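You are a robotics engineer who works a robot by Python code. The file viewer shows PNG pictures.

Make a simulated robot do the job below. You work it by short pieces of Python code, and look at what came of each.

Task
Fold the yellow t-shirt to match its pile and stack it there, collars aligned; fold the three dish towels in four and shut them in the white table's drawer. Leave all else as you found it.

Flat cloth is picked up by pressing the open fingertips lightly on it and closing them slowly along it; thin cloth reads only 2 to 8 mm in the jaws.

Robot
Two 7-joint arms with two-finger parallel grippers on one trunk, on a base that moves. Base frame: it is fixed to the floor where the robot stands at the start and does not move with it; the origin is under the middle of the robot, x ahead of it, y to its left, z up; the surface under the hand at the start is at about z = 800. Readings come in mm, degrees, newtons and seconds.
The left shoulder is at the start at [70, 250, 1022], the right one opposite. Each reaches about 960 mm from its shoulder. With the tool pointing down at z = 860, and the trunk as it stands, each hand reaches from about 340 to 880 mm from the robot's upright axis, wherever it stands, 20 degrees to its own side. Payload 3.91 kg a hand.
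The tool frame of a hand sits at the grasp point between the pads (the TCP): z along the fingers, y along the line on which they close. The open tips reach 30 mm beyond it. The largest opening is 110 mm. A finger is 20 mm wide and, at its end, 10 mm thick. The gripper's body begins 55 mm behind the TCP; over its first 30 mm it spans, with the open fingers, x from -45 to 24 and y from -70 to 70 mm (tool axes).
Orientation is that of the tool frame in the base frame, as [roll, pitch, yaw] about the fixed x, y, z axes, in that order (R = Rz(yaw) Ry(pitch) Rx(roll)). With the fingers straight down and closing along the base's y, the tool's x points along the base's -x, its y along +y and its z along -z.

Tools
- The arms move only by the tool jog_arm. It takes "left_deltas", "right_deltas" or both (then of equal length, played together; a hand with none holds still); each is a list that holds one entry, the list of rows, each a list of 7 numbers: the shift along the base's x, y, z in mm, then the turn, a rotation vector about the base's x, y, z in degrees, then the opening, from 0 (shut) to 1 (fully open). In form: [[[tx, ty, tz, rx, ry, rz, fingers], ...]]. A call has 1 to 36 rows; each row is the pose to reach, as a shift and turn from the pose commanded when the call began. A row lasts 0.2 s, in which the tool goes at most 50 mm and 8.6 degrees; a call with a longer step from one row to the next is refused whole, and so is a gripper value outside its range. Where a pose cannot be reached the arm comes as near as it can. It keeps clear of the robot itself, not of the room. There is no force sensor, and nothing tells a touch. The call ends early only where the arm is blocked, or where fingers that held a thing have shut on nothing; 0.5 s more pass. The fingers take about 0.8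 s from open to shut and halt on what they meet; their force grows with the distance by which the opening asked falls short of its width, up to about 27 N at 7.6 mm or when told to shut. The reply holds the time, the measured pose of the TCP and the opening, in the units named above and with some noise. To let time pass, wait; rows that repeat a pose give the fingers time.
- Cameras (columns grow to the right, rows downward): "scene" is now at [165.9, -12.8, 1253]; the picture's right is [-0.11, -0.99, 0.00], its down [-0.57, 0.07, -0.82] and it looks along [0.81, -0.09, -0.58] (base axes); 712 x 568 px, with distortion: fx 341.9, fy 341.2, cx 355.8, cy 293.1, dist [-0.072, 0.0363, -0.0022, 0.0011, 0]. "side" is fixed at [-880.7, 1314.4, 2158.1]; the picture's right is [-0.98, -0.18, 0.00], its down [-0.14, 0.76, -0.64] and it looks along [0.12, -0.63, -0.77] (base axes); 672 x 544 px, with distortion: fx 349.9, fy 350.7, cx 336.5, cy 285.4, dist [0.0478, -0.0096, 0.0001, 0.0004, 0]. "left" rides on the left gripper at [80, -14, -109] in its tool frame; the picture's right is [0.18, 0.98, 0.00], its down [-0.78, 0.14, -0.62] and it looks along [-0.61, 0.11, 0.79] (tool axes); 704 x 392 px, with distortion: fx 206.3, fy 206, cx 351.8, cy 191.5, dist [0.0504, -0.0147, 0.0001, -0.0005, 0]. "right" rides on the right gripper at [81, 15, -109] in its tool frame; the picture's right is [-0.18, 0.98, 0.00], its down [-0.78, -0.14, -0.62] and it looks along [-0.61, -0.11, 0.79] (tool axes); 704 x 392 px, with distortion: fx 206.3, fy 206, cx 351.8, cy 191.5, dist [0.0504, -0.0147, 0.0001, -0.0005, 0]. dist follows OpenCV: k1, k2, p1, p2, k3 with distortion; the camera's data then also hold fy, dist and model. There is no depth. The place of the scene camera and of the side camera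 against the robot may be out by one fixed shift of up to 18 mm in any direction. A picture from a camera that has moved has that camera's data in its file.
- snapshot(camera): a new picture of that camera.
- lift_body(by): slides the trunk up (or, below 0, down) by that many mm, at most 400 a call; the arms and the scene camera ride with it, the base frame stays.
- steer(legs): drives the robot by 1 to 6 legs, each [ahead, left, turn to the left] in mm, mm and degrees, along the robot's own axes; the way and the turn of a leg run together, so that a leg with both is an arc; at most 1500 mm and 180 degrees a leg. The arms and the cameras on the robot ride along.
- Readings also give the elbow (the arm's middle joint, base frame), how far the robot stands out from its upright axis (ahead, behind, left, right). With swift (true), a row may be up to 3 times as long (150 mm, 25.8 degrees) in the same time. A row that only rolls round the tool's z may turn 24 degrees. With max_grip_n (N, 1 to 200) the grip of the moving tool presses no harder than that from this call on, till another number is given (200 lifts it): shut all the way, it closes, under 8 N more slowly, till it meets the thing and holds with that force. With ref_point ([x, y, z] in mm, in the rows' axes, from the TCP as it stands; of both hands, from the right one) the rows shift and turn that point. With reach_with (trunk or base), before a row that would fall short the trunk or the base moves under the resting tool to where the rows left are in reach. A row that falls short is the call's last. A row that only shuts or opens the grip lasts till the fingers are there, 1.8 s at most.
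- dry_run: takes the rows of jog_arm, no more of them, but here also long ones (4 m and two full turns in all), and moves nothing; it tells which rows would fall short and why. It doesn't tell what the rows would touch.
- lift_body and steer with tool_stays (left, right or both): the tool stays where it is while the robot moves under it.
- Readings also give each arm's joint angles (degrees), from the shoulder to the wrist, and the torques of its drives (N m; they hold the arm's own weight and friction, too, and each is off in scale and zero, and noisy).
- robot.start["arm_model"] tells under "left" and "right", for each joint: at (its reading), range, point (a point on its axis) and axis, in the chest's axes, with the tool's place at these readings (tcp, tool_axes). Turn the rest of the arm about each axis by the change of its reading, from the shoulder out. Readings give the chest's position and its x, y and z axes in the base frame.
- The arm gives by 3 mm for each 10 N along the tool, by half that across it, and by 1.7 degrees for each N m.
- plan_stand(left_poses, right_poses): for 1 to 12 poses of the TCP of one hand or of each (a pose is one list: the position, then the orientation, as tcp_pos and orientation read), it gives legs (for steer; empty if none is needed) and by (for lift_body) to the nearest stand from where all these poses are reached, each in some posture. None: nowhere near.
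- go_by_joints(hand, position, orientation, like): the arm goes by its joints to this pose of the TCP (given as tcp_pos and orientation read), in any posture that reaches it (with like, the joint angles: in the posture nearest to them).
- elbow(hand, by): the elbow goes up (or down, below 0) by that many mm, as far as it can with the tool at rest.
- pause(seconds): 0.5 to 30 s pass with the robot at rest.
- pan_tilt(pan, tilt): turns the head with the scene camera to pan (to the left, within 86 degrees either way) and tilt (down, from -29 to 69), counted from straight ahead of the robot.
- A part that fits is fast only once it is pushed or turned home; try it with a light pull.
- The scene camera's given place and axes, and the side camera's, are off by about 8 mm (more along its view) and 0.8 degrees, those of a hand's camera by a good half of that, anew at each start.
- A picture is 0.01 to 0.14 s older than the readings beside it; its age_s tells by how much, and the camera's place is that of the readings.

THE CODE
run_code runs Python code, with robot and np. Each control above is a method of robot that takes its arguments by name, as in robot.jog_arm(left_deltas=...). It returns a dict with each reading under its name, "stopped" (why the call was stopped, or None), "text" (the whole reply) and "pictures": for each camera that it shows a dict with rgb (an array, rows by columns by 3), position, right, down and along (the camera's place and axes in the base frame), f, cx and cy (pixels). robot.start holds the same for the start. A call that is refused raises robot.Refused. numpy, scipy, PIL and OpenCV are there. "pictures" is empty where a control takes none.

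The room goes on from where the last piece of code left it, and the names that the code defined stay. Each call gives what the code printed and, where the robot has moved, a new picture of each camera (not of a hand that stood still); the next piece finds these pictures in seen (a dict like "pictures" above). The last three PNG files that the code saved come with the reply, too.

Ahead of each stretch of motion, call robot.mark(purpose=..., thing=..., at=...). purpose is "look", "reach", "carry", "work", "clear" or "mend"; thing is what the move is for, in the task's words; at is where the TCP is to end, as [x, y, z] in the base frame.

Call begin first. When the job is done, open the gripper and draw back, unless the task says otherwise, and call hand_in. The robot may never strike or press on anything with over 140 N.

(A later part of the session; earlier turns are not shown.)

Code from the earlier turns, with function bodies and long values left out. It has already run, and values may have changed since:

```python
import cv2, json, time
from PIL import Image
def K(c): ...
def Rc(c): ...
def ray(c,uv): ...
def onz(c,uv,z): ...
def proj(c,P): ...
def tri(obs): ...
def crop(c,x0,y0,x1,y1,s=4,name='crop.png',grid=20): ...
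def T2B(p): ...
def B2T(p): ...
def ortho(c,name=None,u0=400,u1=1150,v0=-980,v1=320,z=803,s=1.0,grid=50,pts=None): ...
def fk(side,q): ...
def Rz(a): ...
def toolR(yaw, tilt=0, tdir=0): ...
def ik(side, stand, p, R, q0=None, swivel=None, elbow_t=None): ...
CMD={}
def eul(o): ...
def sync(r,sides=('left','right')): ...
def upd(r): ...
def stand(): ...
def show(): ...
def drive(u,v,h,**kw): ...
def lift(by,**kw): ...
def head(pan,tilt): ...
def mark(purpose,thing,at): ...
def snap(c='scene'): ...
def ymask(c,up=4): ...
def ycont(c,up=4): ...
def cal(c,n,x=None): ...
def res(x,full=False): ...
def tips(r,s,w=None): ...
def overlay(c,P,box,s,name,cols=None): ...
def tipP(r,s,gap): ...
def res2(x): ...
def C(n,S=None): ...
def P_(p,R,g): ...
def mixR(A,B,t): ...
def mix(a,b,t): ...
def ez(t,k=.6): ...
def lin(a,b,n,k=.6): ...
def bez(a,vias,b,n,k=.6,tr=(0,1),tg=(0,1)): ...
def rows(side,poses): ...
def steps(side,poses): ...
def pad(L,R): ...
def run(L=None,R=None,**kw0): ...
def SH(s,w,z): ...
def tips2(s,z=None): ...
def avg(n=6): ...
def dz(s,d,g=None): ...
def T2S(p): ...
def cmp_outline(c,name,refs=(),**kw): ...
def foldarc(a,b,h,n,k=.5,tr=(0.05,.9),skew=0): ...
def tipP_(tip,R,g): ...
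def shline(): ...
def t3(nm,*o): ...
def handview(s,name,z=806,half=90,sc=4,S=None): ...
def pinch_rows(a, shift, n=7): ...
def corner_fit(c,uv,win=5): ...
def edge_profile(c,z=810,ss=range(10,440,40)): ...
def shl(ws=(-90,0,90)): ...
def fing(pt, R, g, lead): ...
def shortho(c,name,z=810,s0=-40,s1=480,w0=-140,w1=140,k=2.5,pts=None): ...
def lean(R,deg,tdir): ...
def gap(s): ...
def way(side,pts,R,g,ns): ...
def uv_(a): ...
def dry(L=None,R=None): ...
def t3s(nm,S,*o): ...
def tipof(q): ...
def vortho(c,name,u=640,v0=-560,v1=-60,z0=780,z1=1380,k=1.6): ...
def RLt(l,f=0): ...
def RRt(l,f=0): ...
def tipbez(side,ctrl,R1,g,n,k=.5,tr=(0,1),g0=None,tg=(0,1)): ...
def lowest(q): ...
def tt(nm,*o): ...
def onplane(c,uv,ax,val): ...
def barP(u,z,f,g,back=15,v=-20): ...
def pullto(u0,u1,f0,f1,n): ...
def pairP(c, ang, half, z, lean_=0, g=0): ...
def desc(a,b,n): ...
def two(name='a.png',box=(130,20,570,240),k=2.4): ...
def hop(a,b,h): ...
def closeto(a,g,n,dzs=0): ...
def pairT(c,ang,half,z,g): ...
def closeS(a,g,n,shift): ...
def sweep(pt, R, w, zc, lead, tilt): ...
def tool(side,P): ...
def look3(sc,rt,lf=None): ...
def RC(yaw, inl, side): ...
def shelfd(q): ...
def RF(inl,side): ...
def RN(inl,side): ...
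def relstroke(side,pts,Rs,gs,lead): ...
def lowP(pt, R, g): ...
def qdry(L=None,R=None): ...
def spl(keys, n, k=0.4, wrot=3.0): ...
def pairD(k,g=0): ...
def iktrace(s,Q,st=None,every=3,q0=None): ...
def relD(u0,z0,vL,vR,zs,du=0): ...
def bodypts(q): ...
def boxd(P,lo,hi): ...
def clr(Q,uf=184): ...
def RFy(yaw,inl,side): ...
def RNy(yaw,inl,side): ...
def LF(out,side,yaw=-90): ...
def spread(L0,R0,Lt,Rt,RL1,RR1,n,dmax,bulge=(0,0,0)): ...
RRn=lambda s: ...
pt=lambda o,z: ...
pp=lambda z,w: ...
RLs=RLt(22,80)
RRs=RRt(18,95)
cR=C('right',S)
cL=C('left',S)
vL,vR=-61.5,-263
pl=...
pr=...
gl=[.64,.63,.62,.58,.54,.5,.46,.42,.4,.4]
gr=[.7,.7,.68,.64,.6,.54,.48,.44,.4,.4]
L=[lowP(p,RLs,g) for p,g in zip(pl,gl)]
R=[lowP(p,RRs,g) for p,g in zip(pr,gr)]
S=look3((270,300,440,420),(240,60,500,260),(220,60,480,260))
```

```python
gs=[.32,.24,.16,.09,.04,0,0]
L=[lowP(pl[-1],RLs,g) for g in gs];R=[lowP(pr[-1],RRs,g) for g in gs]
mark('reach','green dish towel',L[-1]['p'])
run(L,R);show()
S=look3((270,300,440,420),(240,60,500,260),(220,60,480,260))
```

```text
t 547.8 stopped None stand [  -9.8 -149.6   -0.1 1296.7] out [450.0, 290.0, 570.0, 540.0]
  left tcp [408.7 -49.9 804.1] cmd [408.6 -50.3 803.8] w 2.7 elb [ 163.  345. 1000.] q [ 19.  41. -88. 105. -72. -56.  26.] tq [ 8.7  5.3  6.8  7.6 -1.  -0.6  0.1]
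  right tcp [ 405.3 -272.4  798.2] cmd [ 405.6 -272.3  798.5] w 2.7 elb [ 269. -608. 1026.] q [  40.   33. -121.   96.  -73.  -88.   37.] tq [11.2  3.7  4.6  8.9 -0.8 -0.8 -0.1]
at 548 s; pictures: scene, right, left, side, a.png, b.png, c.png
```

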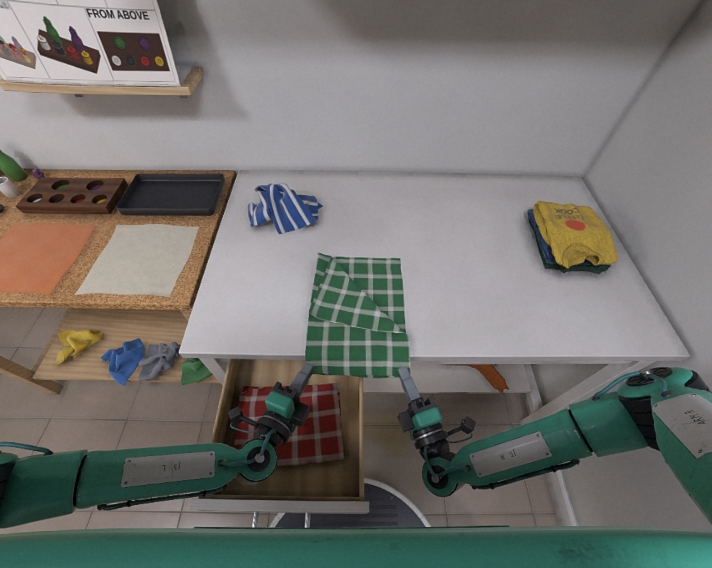

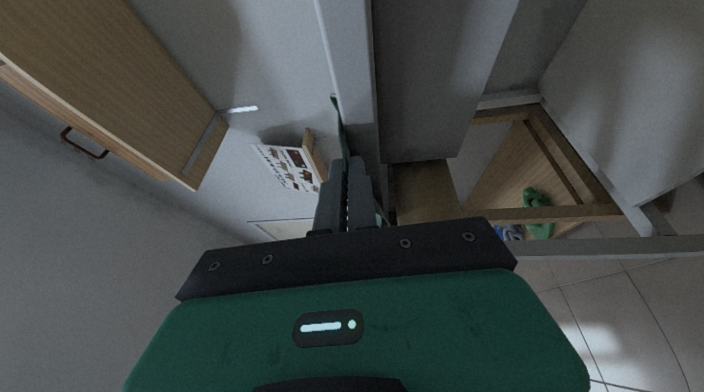

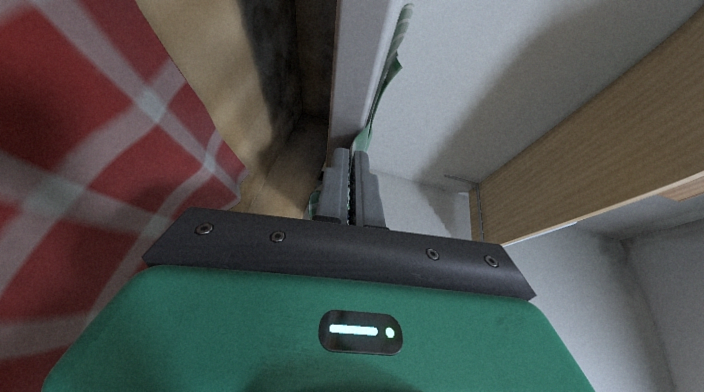

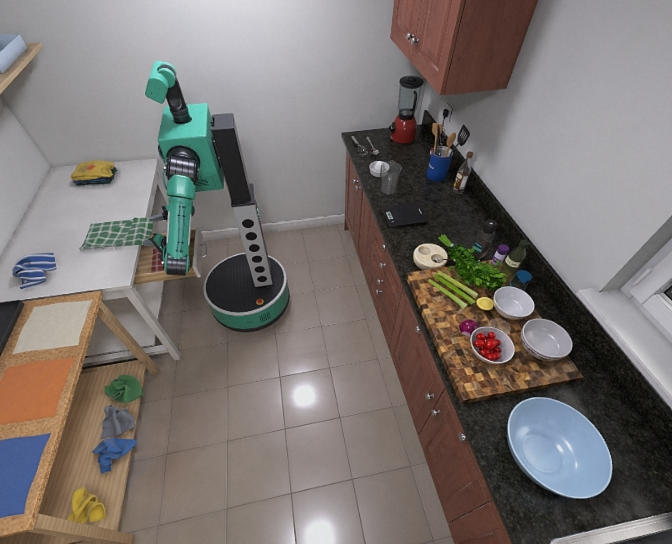

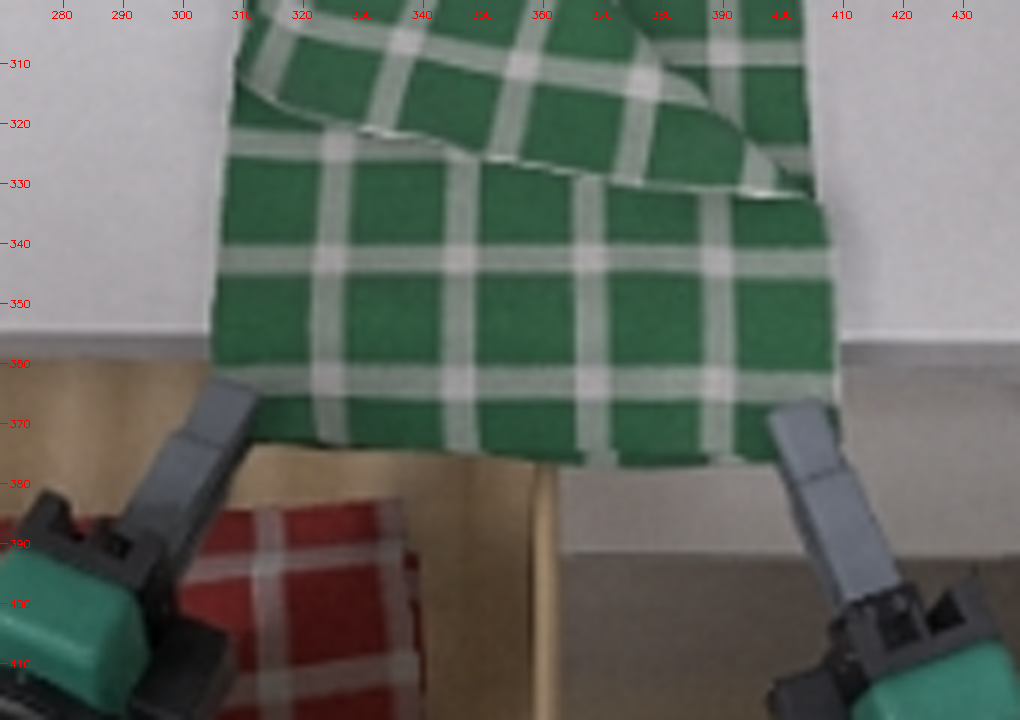

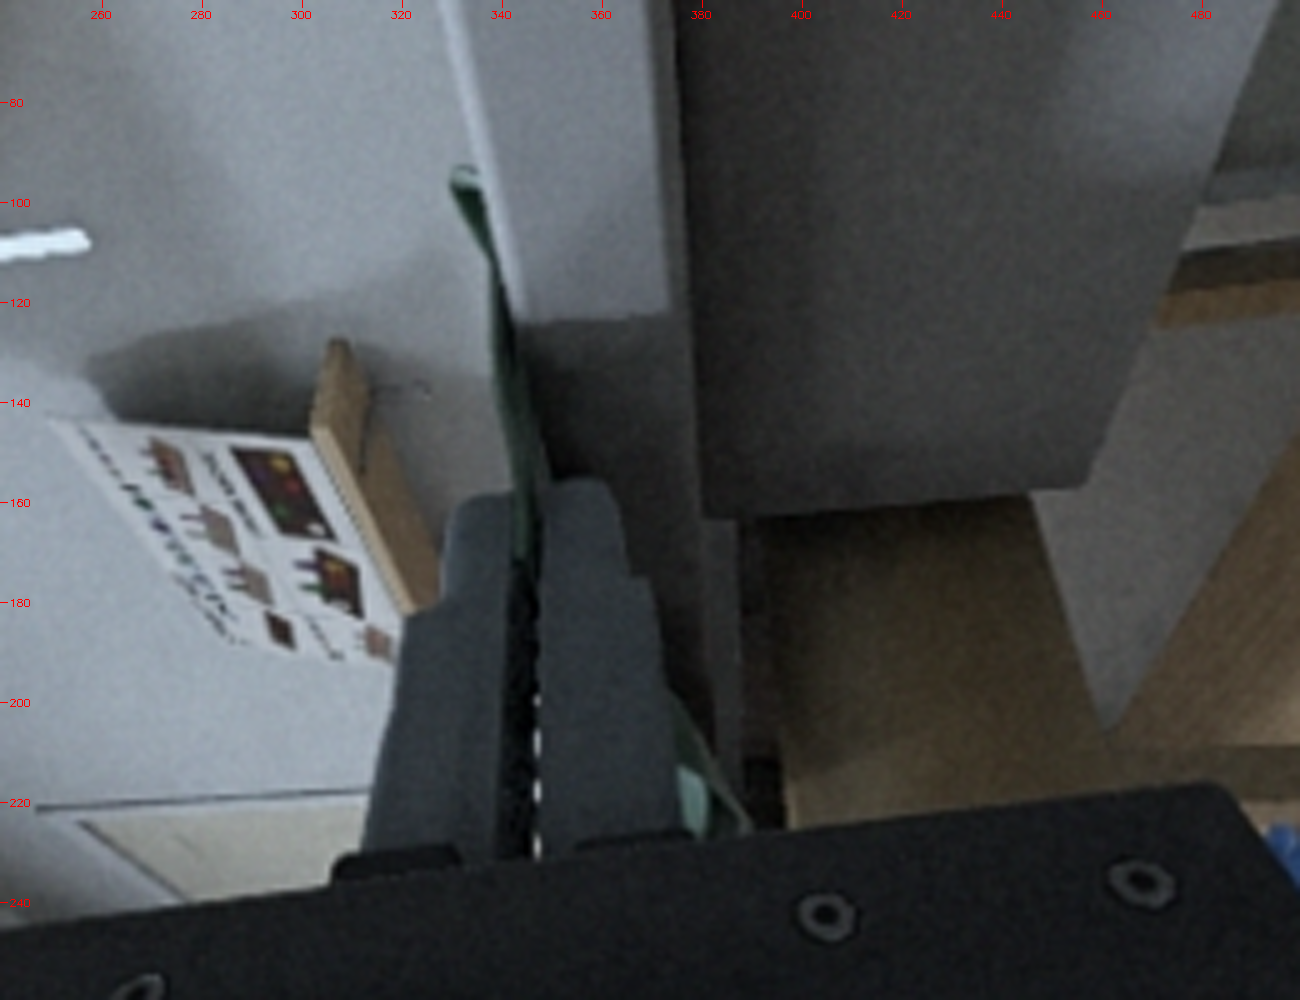

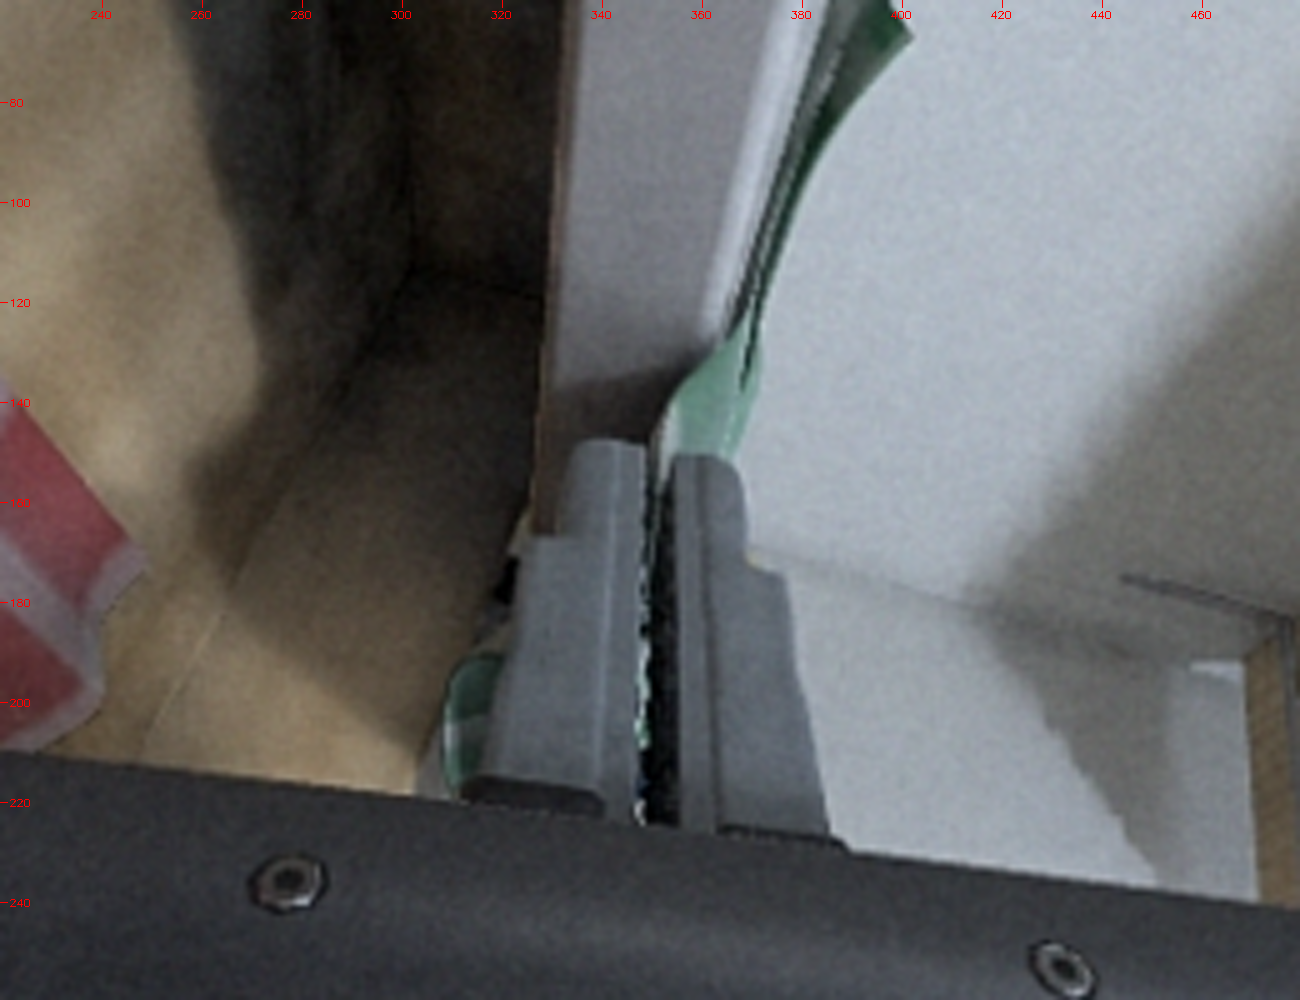

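```python
vc=(vL+vR)/2
keys=[(435,vc,800,80,95,22,18),(465,vc,865,52,60,22,18),(498,vc,950,22,24,20,16),(515,vc,1040,2,2,16,13),(505,vc,1140,-4,-4,12,10)]
ks=spl(keys,20,.5)
L=[];R=[]
for i,k in enumerate(ks):
    SP=(vL-vR)+2*min(1,(i+1)/14)
    a,b=pairD(k);L.append(a);R.append(b)
print(SP,clr(L),clr(R))
t=qdry(L,R);print(t)
if 'every row' in t:
    mark('carry','green dish towel',L[-1]['p'])
    run(L,R);show()
    S={n:snap(n) for n in('scene','left','right','side')}
    crop(S['scene'],240,180,480,420,4,'a.png',20);crop(S['side'],60,150,220,290,6,'b.png',20)
```

```text
203.5 {'table': np.float64(83.9), 'lw': np.float64(128.1), 'rw': np.float64(91.7), 'front': np.float64(118.3)} {'table': np.float64(83.4), 'lw': np.float64(378.5), 'rw': np.float64(70.5), 'front': np.float64(148.3)}
every row is in reach
t 552.3 stopped None stand [  -9.8 -149.6   -0.1 1295.9] out [590.0, 290.0, 550.0, 560.0]
  left tcp [ 507.6  -53.8 1169.2] cmd [ 507.   -54.3 1169.3] w 2.7 elb [ 389.  322. 1265.] q [ 84.  37. -73. 110.  97. -94. -16.] tq [21.7 -0.4 12.5 -0.3 -0.1  0.   0.1]
  right tcp [ 507.6 -270.  1169.2] cmd [ 507.1 -269.2 1169.5] w 2.7 elb [ 366. -641. 1388.] q [ 107.   39. -102.  111.  109.  -77.  -22.] tq [18.4 -4.8 11.8 -2.7  0.2 -0.2 -0.2]
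at 555 s; pictures: scene, right, left, side, a.png, b.png
```

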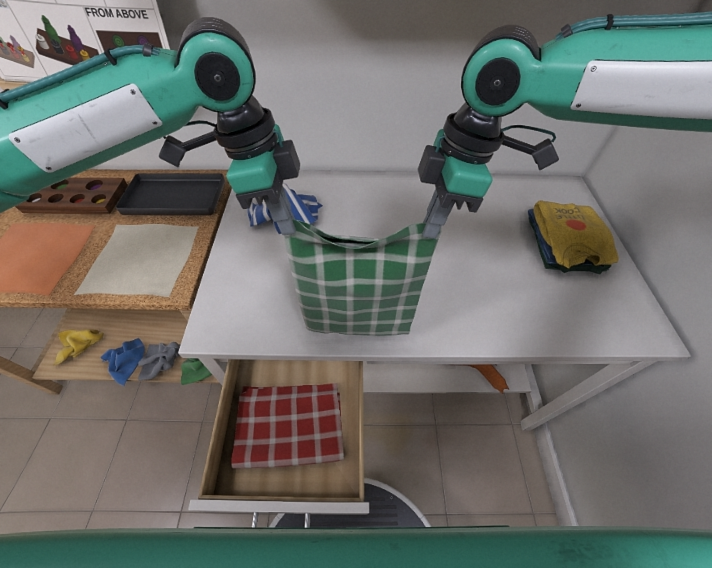

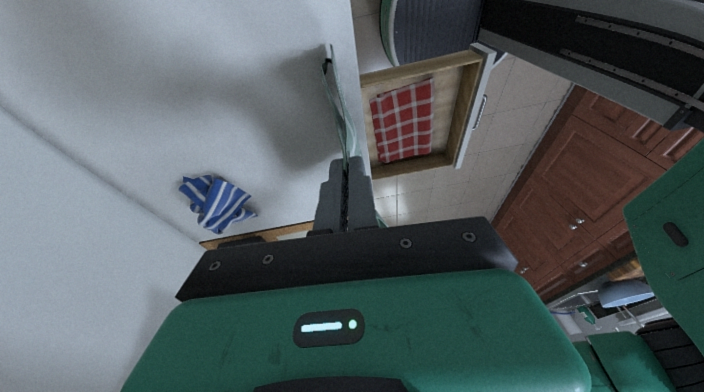

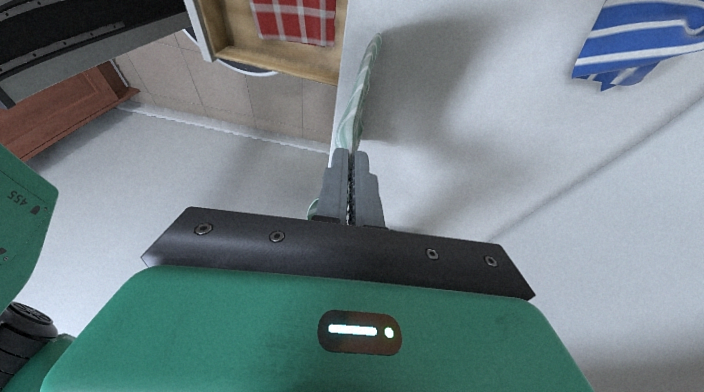

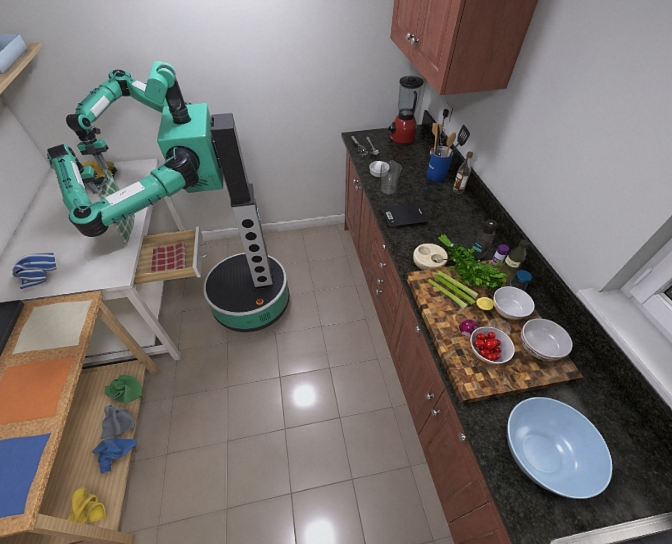

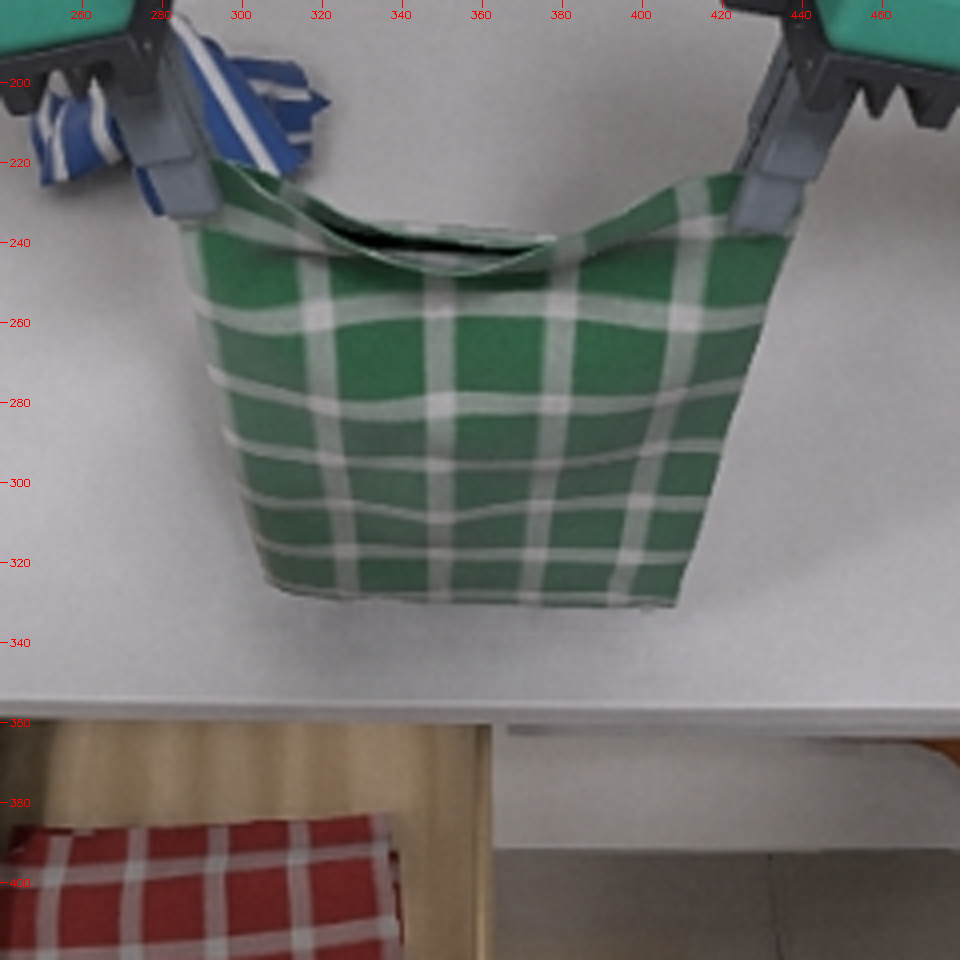

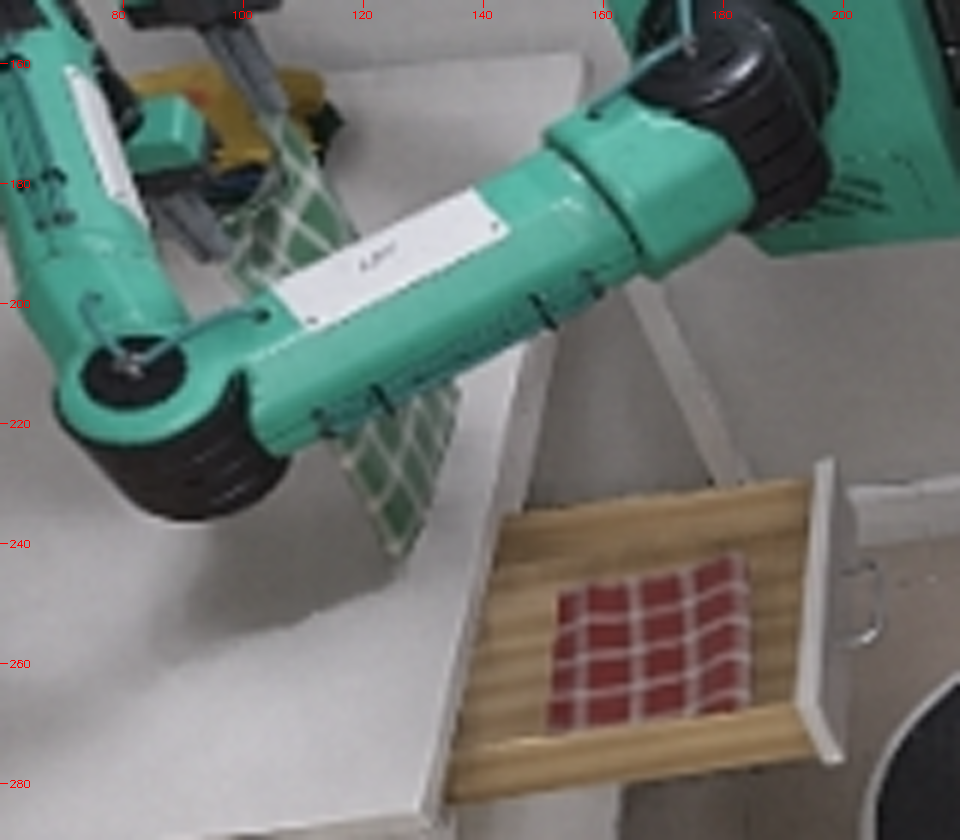

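```python
crop(S['right'],280,20,400,180,7,'a.png',20);crop(S['left'],310,10,430,170,7,'b.png',20)
P1=t3s('botR',S,('scene',(409,331)),('right',(327,44)))
P2=t3s('botL',S,('scene',(308,326)),('left',(379,33)))
print(S['scene']['position'])
```

```text
botR [ 514.  -279.4  811.7] [0.4 0.5]
botL [520.  -50.3 824.9] [0.4 0.7]
[ 180.3  -91.1 1492.9]
at 555 s; pictures: a.png, b.png
```

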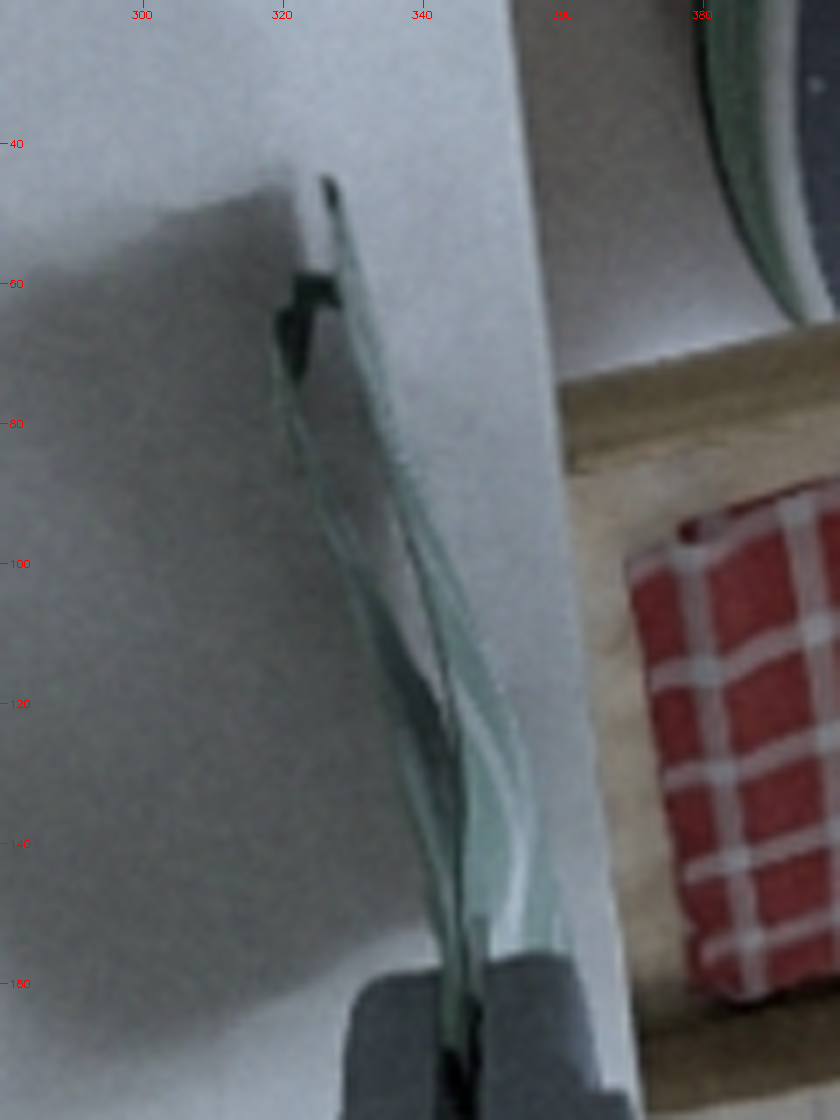

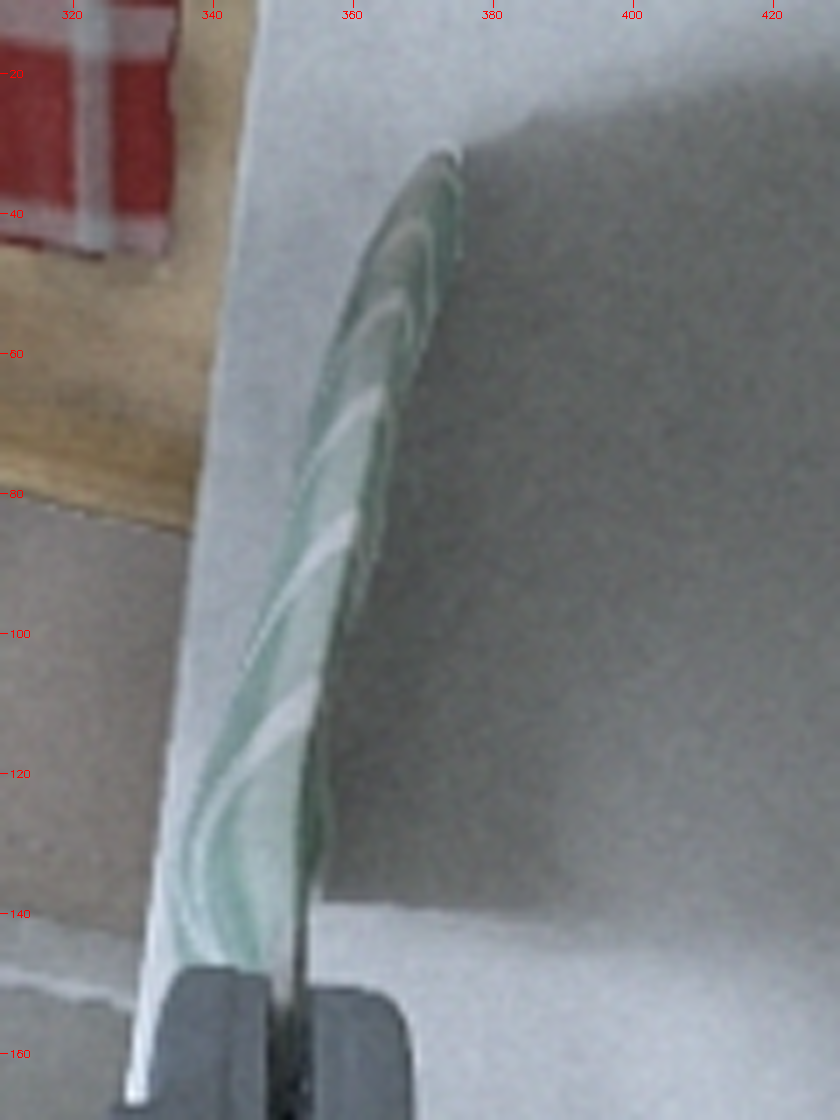

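```python
cR=C('right',S)
print(B2T(np.array(cR['position'])))
for uv in[(326,45),(318.5,66),(322,59),(328,60),(322,74),(330,100)]:
    print(uv,[onplane(cR,uv,1,v).round(0) for v in(-285,-275,-260,-245,-230)])
im=S['right']['rgb'][30:110,300:360].astype(float)
im=np.clip((im/110)**.7*255,0,255).astype(np.uint8)
Image.fromarray(cv2.resize(im,None,fx=12,fy=12,interpolation=cv2.INTER_CUBIC)).save('a.png')
A=[snap('right')['rgb'].astype(float) for _ in range(6)]
im=np.mean(A,0)[30:110,300:360]
im=np.clip((im/130)**.6*255,0,255).astype(np.uint8)
Image.fromarray(cv2.resize(im,None,fx=12,fy=12,interpolation=cv2.INTER_CUBIC)).save('b.png')
A=[snap('scene')['rgb'].astype(float) for _ in range(4)]
im=np.mean(A,0)[290:350,290:430].astype(np.uint8)
Image.fromarray(cv2.resize(im,None,fx=8,fy=8,interpolation=cv2.INTER_CUBIC)).save('c.png')
```

```text
[ 495.9 -374.9 1266.2]
(326, 45) [array([ 515., -285.,  846.]), array([ 517., -275.,  799.]), array([ 520., -260.,  729.]), array([ 524., -245.,  659.]), array([ 527., -230.,  589.])]
(318.5, 66) [array([ 527., -285.,  942.]), array([ 530., -275.,  906.]), array([ 536., -260.,  852.]), array([ 541., -245.,  798.]), array([ 546., -230.,  744.])]
(322, 59) [array([ 522., -285.,  915.]), array([ 525., -275.,  876.]), array([ 529., -260.,  818.]), array([ 534., -245.,  759.]), array([ 538., -230.,  701.])]
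(328, 60) [array([ 513., -285.,  926.]), array([ 515., -275.,  889.]), array([ 518., -260.,  832.]), array([ 521., -245.,  775.]), array([ 524., -230.,  718.])]
(322, 74) [array([ 522., -285.,  976.]), array([ 525., -275.,  944.]), array([ 529., -260.,  895.]), array([ 534., -245.,  847.]), array([ 538., -230.,  798.])]
(330, 100) [array([ 514., -285., 1054.]), array([ 516., -275., 1031.]), array([ 519., -260.,  995.]), array([ 522., -245.,  960.]), array([ 525., -230.,  925.])]
at 555 s; pictures: a.png, b.png, c.png
```

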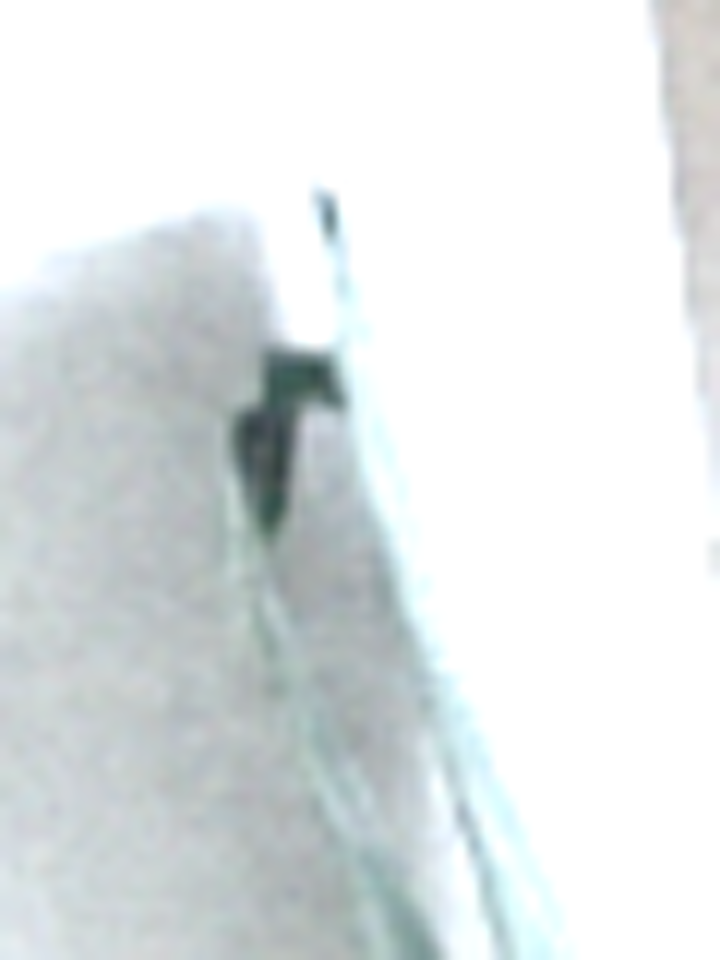

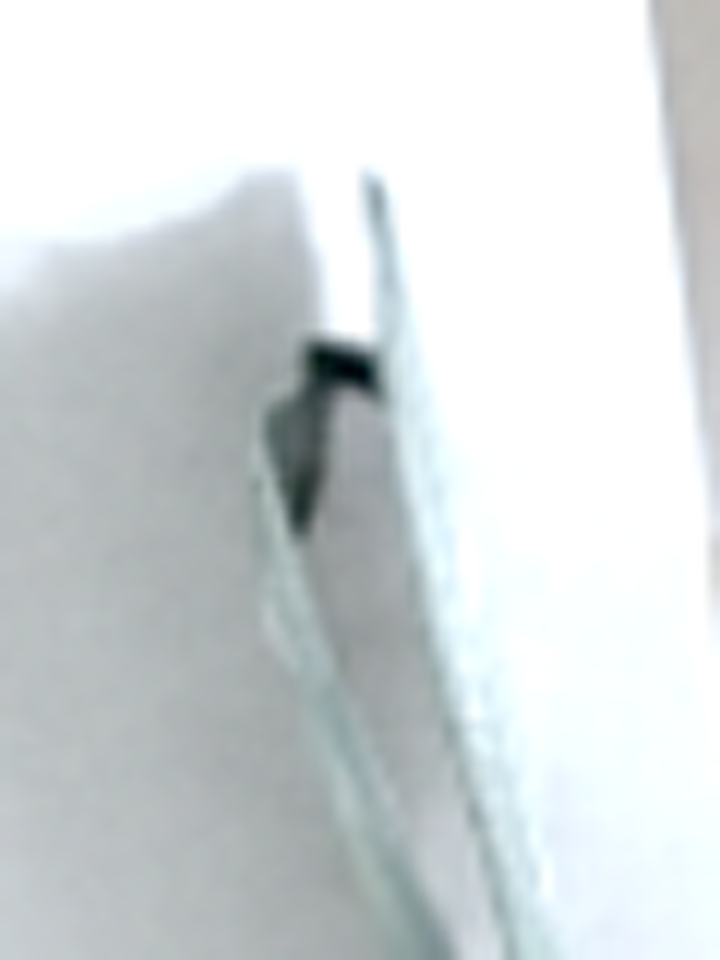

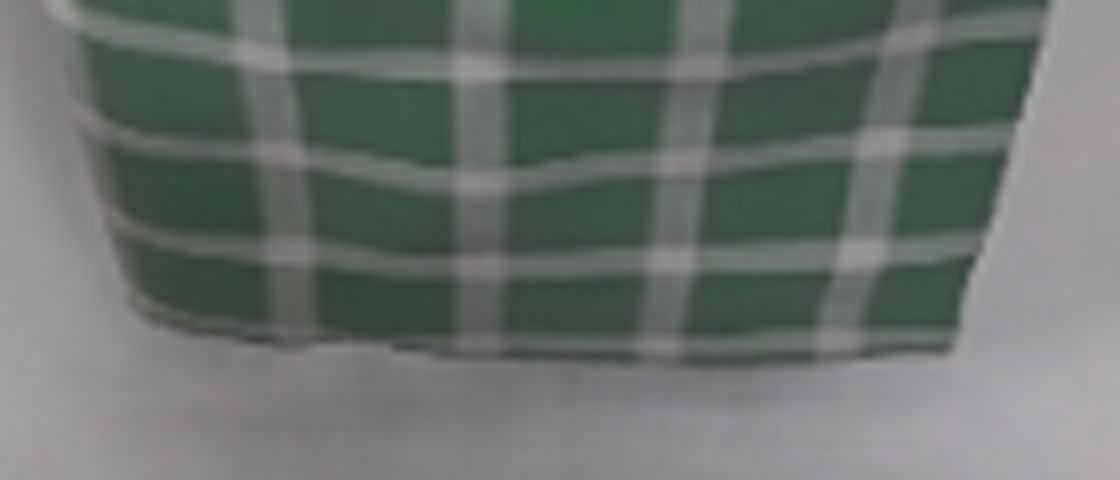

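```python
mark('carry','green dish towel',(500,-26,1170))
drive(-12,-14,0);show()
tl,tr_=tipof(CMD['left']),tipof(CMD['right']);print(tl,tr_)
m=(tl+tr_)/2
keys=[(m[0],m[1],m[2],-4,-4,12,10),(450,-19,1140,-6,-6,12,10),(421,-17,1105,-8,-8,12,10),(410,-17,1062,-8,-8,12,10),(386,-17,1034,-8,-8,12,10),(312,-17,955,-8,-8,12,10),(234,-17,872,-8,-8,12,10)]
ks=spl(keys,26,.4)
L=[pairD(k)[0] for k in ks];R=[pairD(k)[1] for k in ks]
print(clr(L),clr(R));t=qdry(L,R);print(t)
```

```text
t 556.8 stopped None stand [ -10.6  -20.4    0.2 1295.9] out [590.0, 290.0, 550.0, 560.0]
  left tcp [ 506.1   78.9 1169. ] cmd [ 506.1   78.9 1169. ] w 2.7 elb [ 387.  455. 1265.] q [ 84.  37. -73. 110.  97. -94. -16.] tq [22.4 -0.3 12.2 -0.2 -0.1 -0.2  0.2]
  right tcp [ 506.  -136.9 1168.8] cmd [ 506.  -136.9 1168.8] w 2.7 elb [ 365. -508. 1388.] q [ 107.   39. -102.  111.  109.  -77.  -22.] tq [18.5 -4.  11.4 -1.7  0.4 -0.  -0.2]
[ 504.1   72.7 1139.7] [ 503.9 -131.7 1139.3]
{'table': np.float64(194.8), 'lw': np.float64(174.8), 'rw': np.float64(291.0), 'front': np.float64(182.2)} {'table': np.float64(195.6), 'lw': np.float64(290.2), 'rw': np.float64(176.1), 'front': np.float64(183.5)}
every row is in reach
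at 558 s; pictures: scene, right, left, side
```

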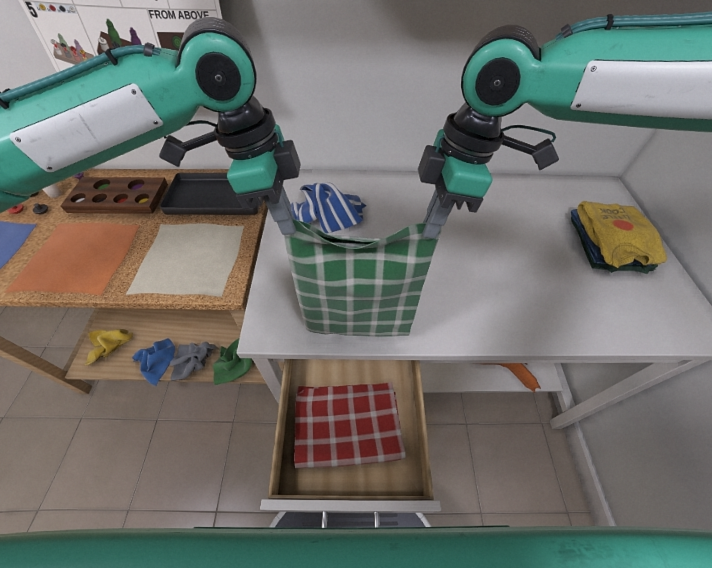

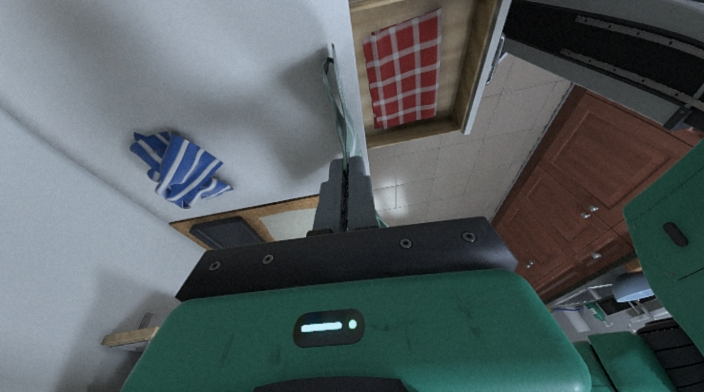

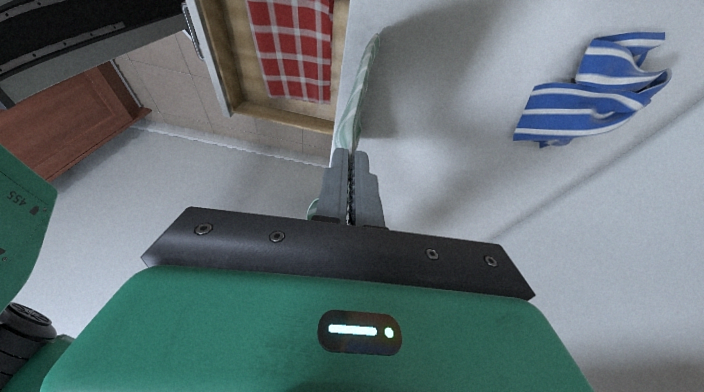

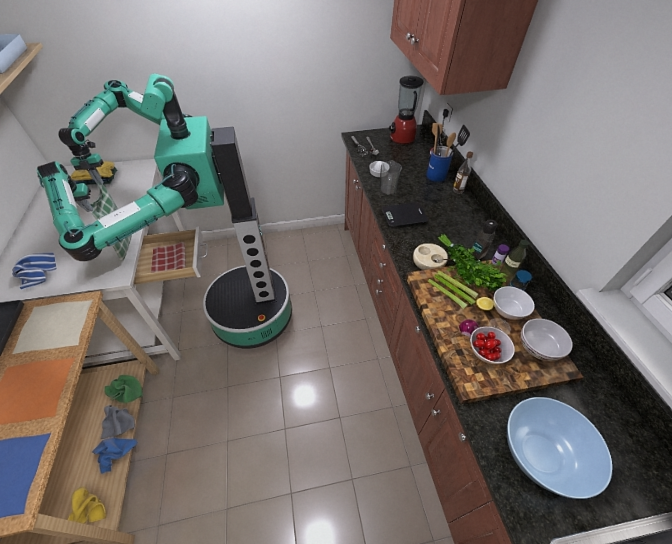

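```python
c=C('scene')
for uv in[(290,362),(280,495),(416,362),(425,495)]: print(uv,onplane(c,uv,2,765).round(0))
for uv in[(296,388),(294,467),(394,384),(405,458)]: print('red',uv,onplane(c,uv,2,713).round(0))
for uv in[(250,354),(500,357)]: print('edge',onplane(c,uv,2,803).round(0))
crop(seen['scene'],250,340,450,530,5,'a.png',10)
```

```text
(290, 362) [456. 127. 765.]
(280, 495) [183. 121. 765.]
(416, 362) [ 455. -165.  765.]
(425, 495) [ 182. -154.  765.]
red (296, 388) [412. 116. 713.]
red (294, 467) [239. 106. 713.]
red (394, 384) [ 421. -117.  713.]
red (405, 458) [ 256. -129.  713.]
edge [458. 211. 803.]
edge [ 448. -348.  803.]
at 558 s; pictures: a.png
```

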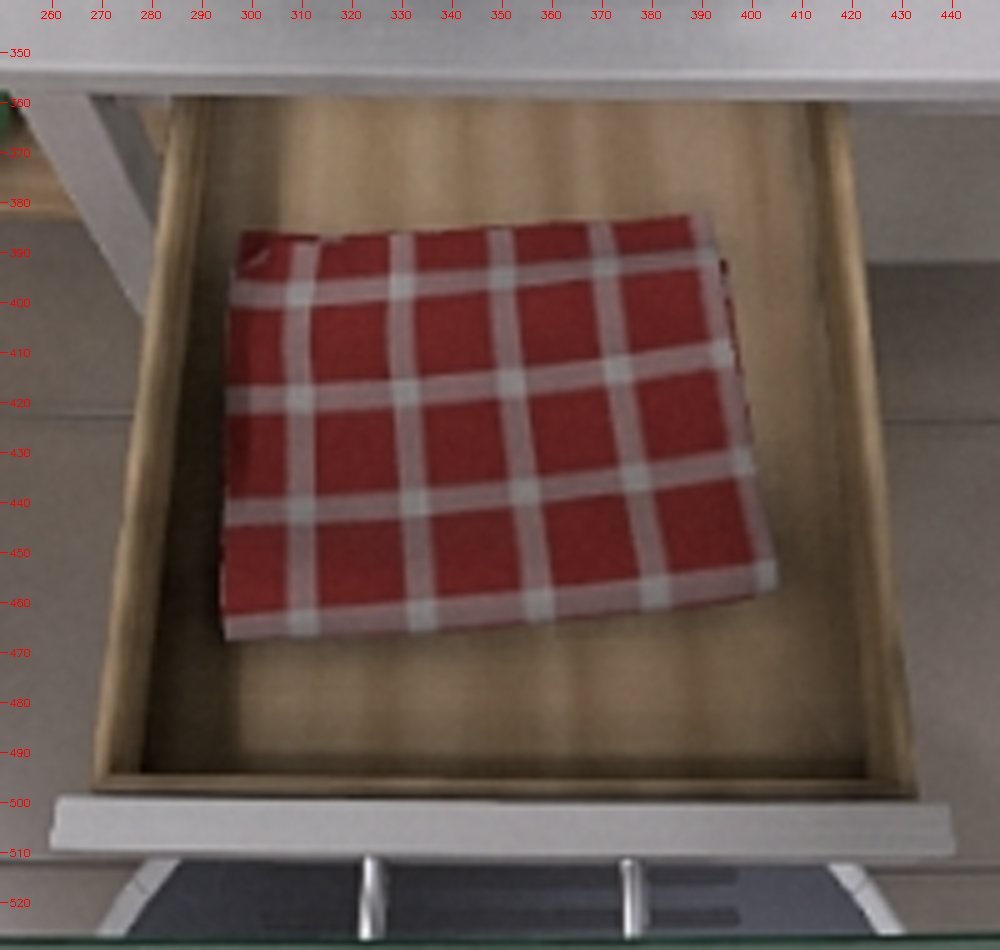

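```python
VC=-14
keys=[(m[0],m[1],m[2],-4,-4,12,10),(450,VC-2,1140,-6,-6,12,10),(421,VC,1105,-8,-8,12,10),(410,VC,1062,-8,-8,12,10),(386,VC,1034,-8,-8,12,10),(312,VC,955,-8,-8,12,10),(236,VC,874,-8,-8,12,10)]
ks=spl(keys,28,.4)
L=[pairD(k)[0] for k in ks];R=[pairD(k)[1] for k in ks]
t=qdry(L,R);print(t)
if 'every row' in t:
    mark('carry','green dish towel',L[-1]['p'])
    run(L,R);show()
    S={n:snap(n) for n in('scene','left','right','side')}
    crop(S['scene'],250,340,450,530,5,'a.png',10);crop(S['right'],230,0,450,200,5,'b.png',20);crop(S['left'],260,0,480,200,5,'c.png',20)
```

```text
every row is in reach
t 563.6 stopped None stand [ -10.5  -20.7    0.2 1295.8] out [490.0, 290.0, 600.0, 540.0]
  left tcp [239.9  94.2 903.3] cmd [240.1  94.  903.1] w 2.7 elb [ 279.  504. 1106.] q [ 50.  46. -95. 139.  53. -77.   5.] tq [13.2  4.2  8.2  6.   0.1  0.   0.1]
  right tcp [ 239.9 -121.   903.8] cmd [ 240.1 -121.   903.3] w 2.7 elb [ 385. -481. 1213.] q [  78.   34. -124.  138.   55.  -60.   23.] tq [13.9 -1.   6.4  8.9  0.1 -0.2 -0.2]
at 564 s; pictures: scene, right, left, side, a.png, b.png, c.png
```

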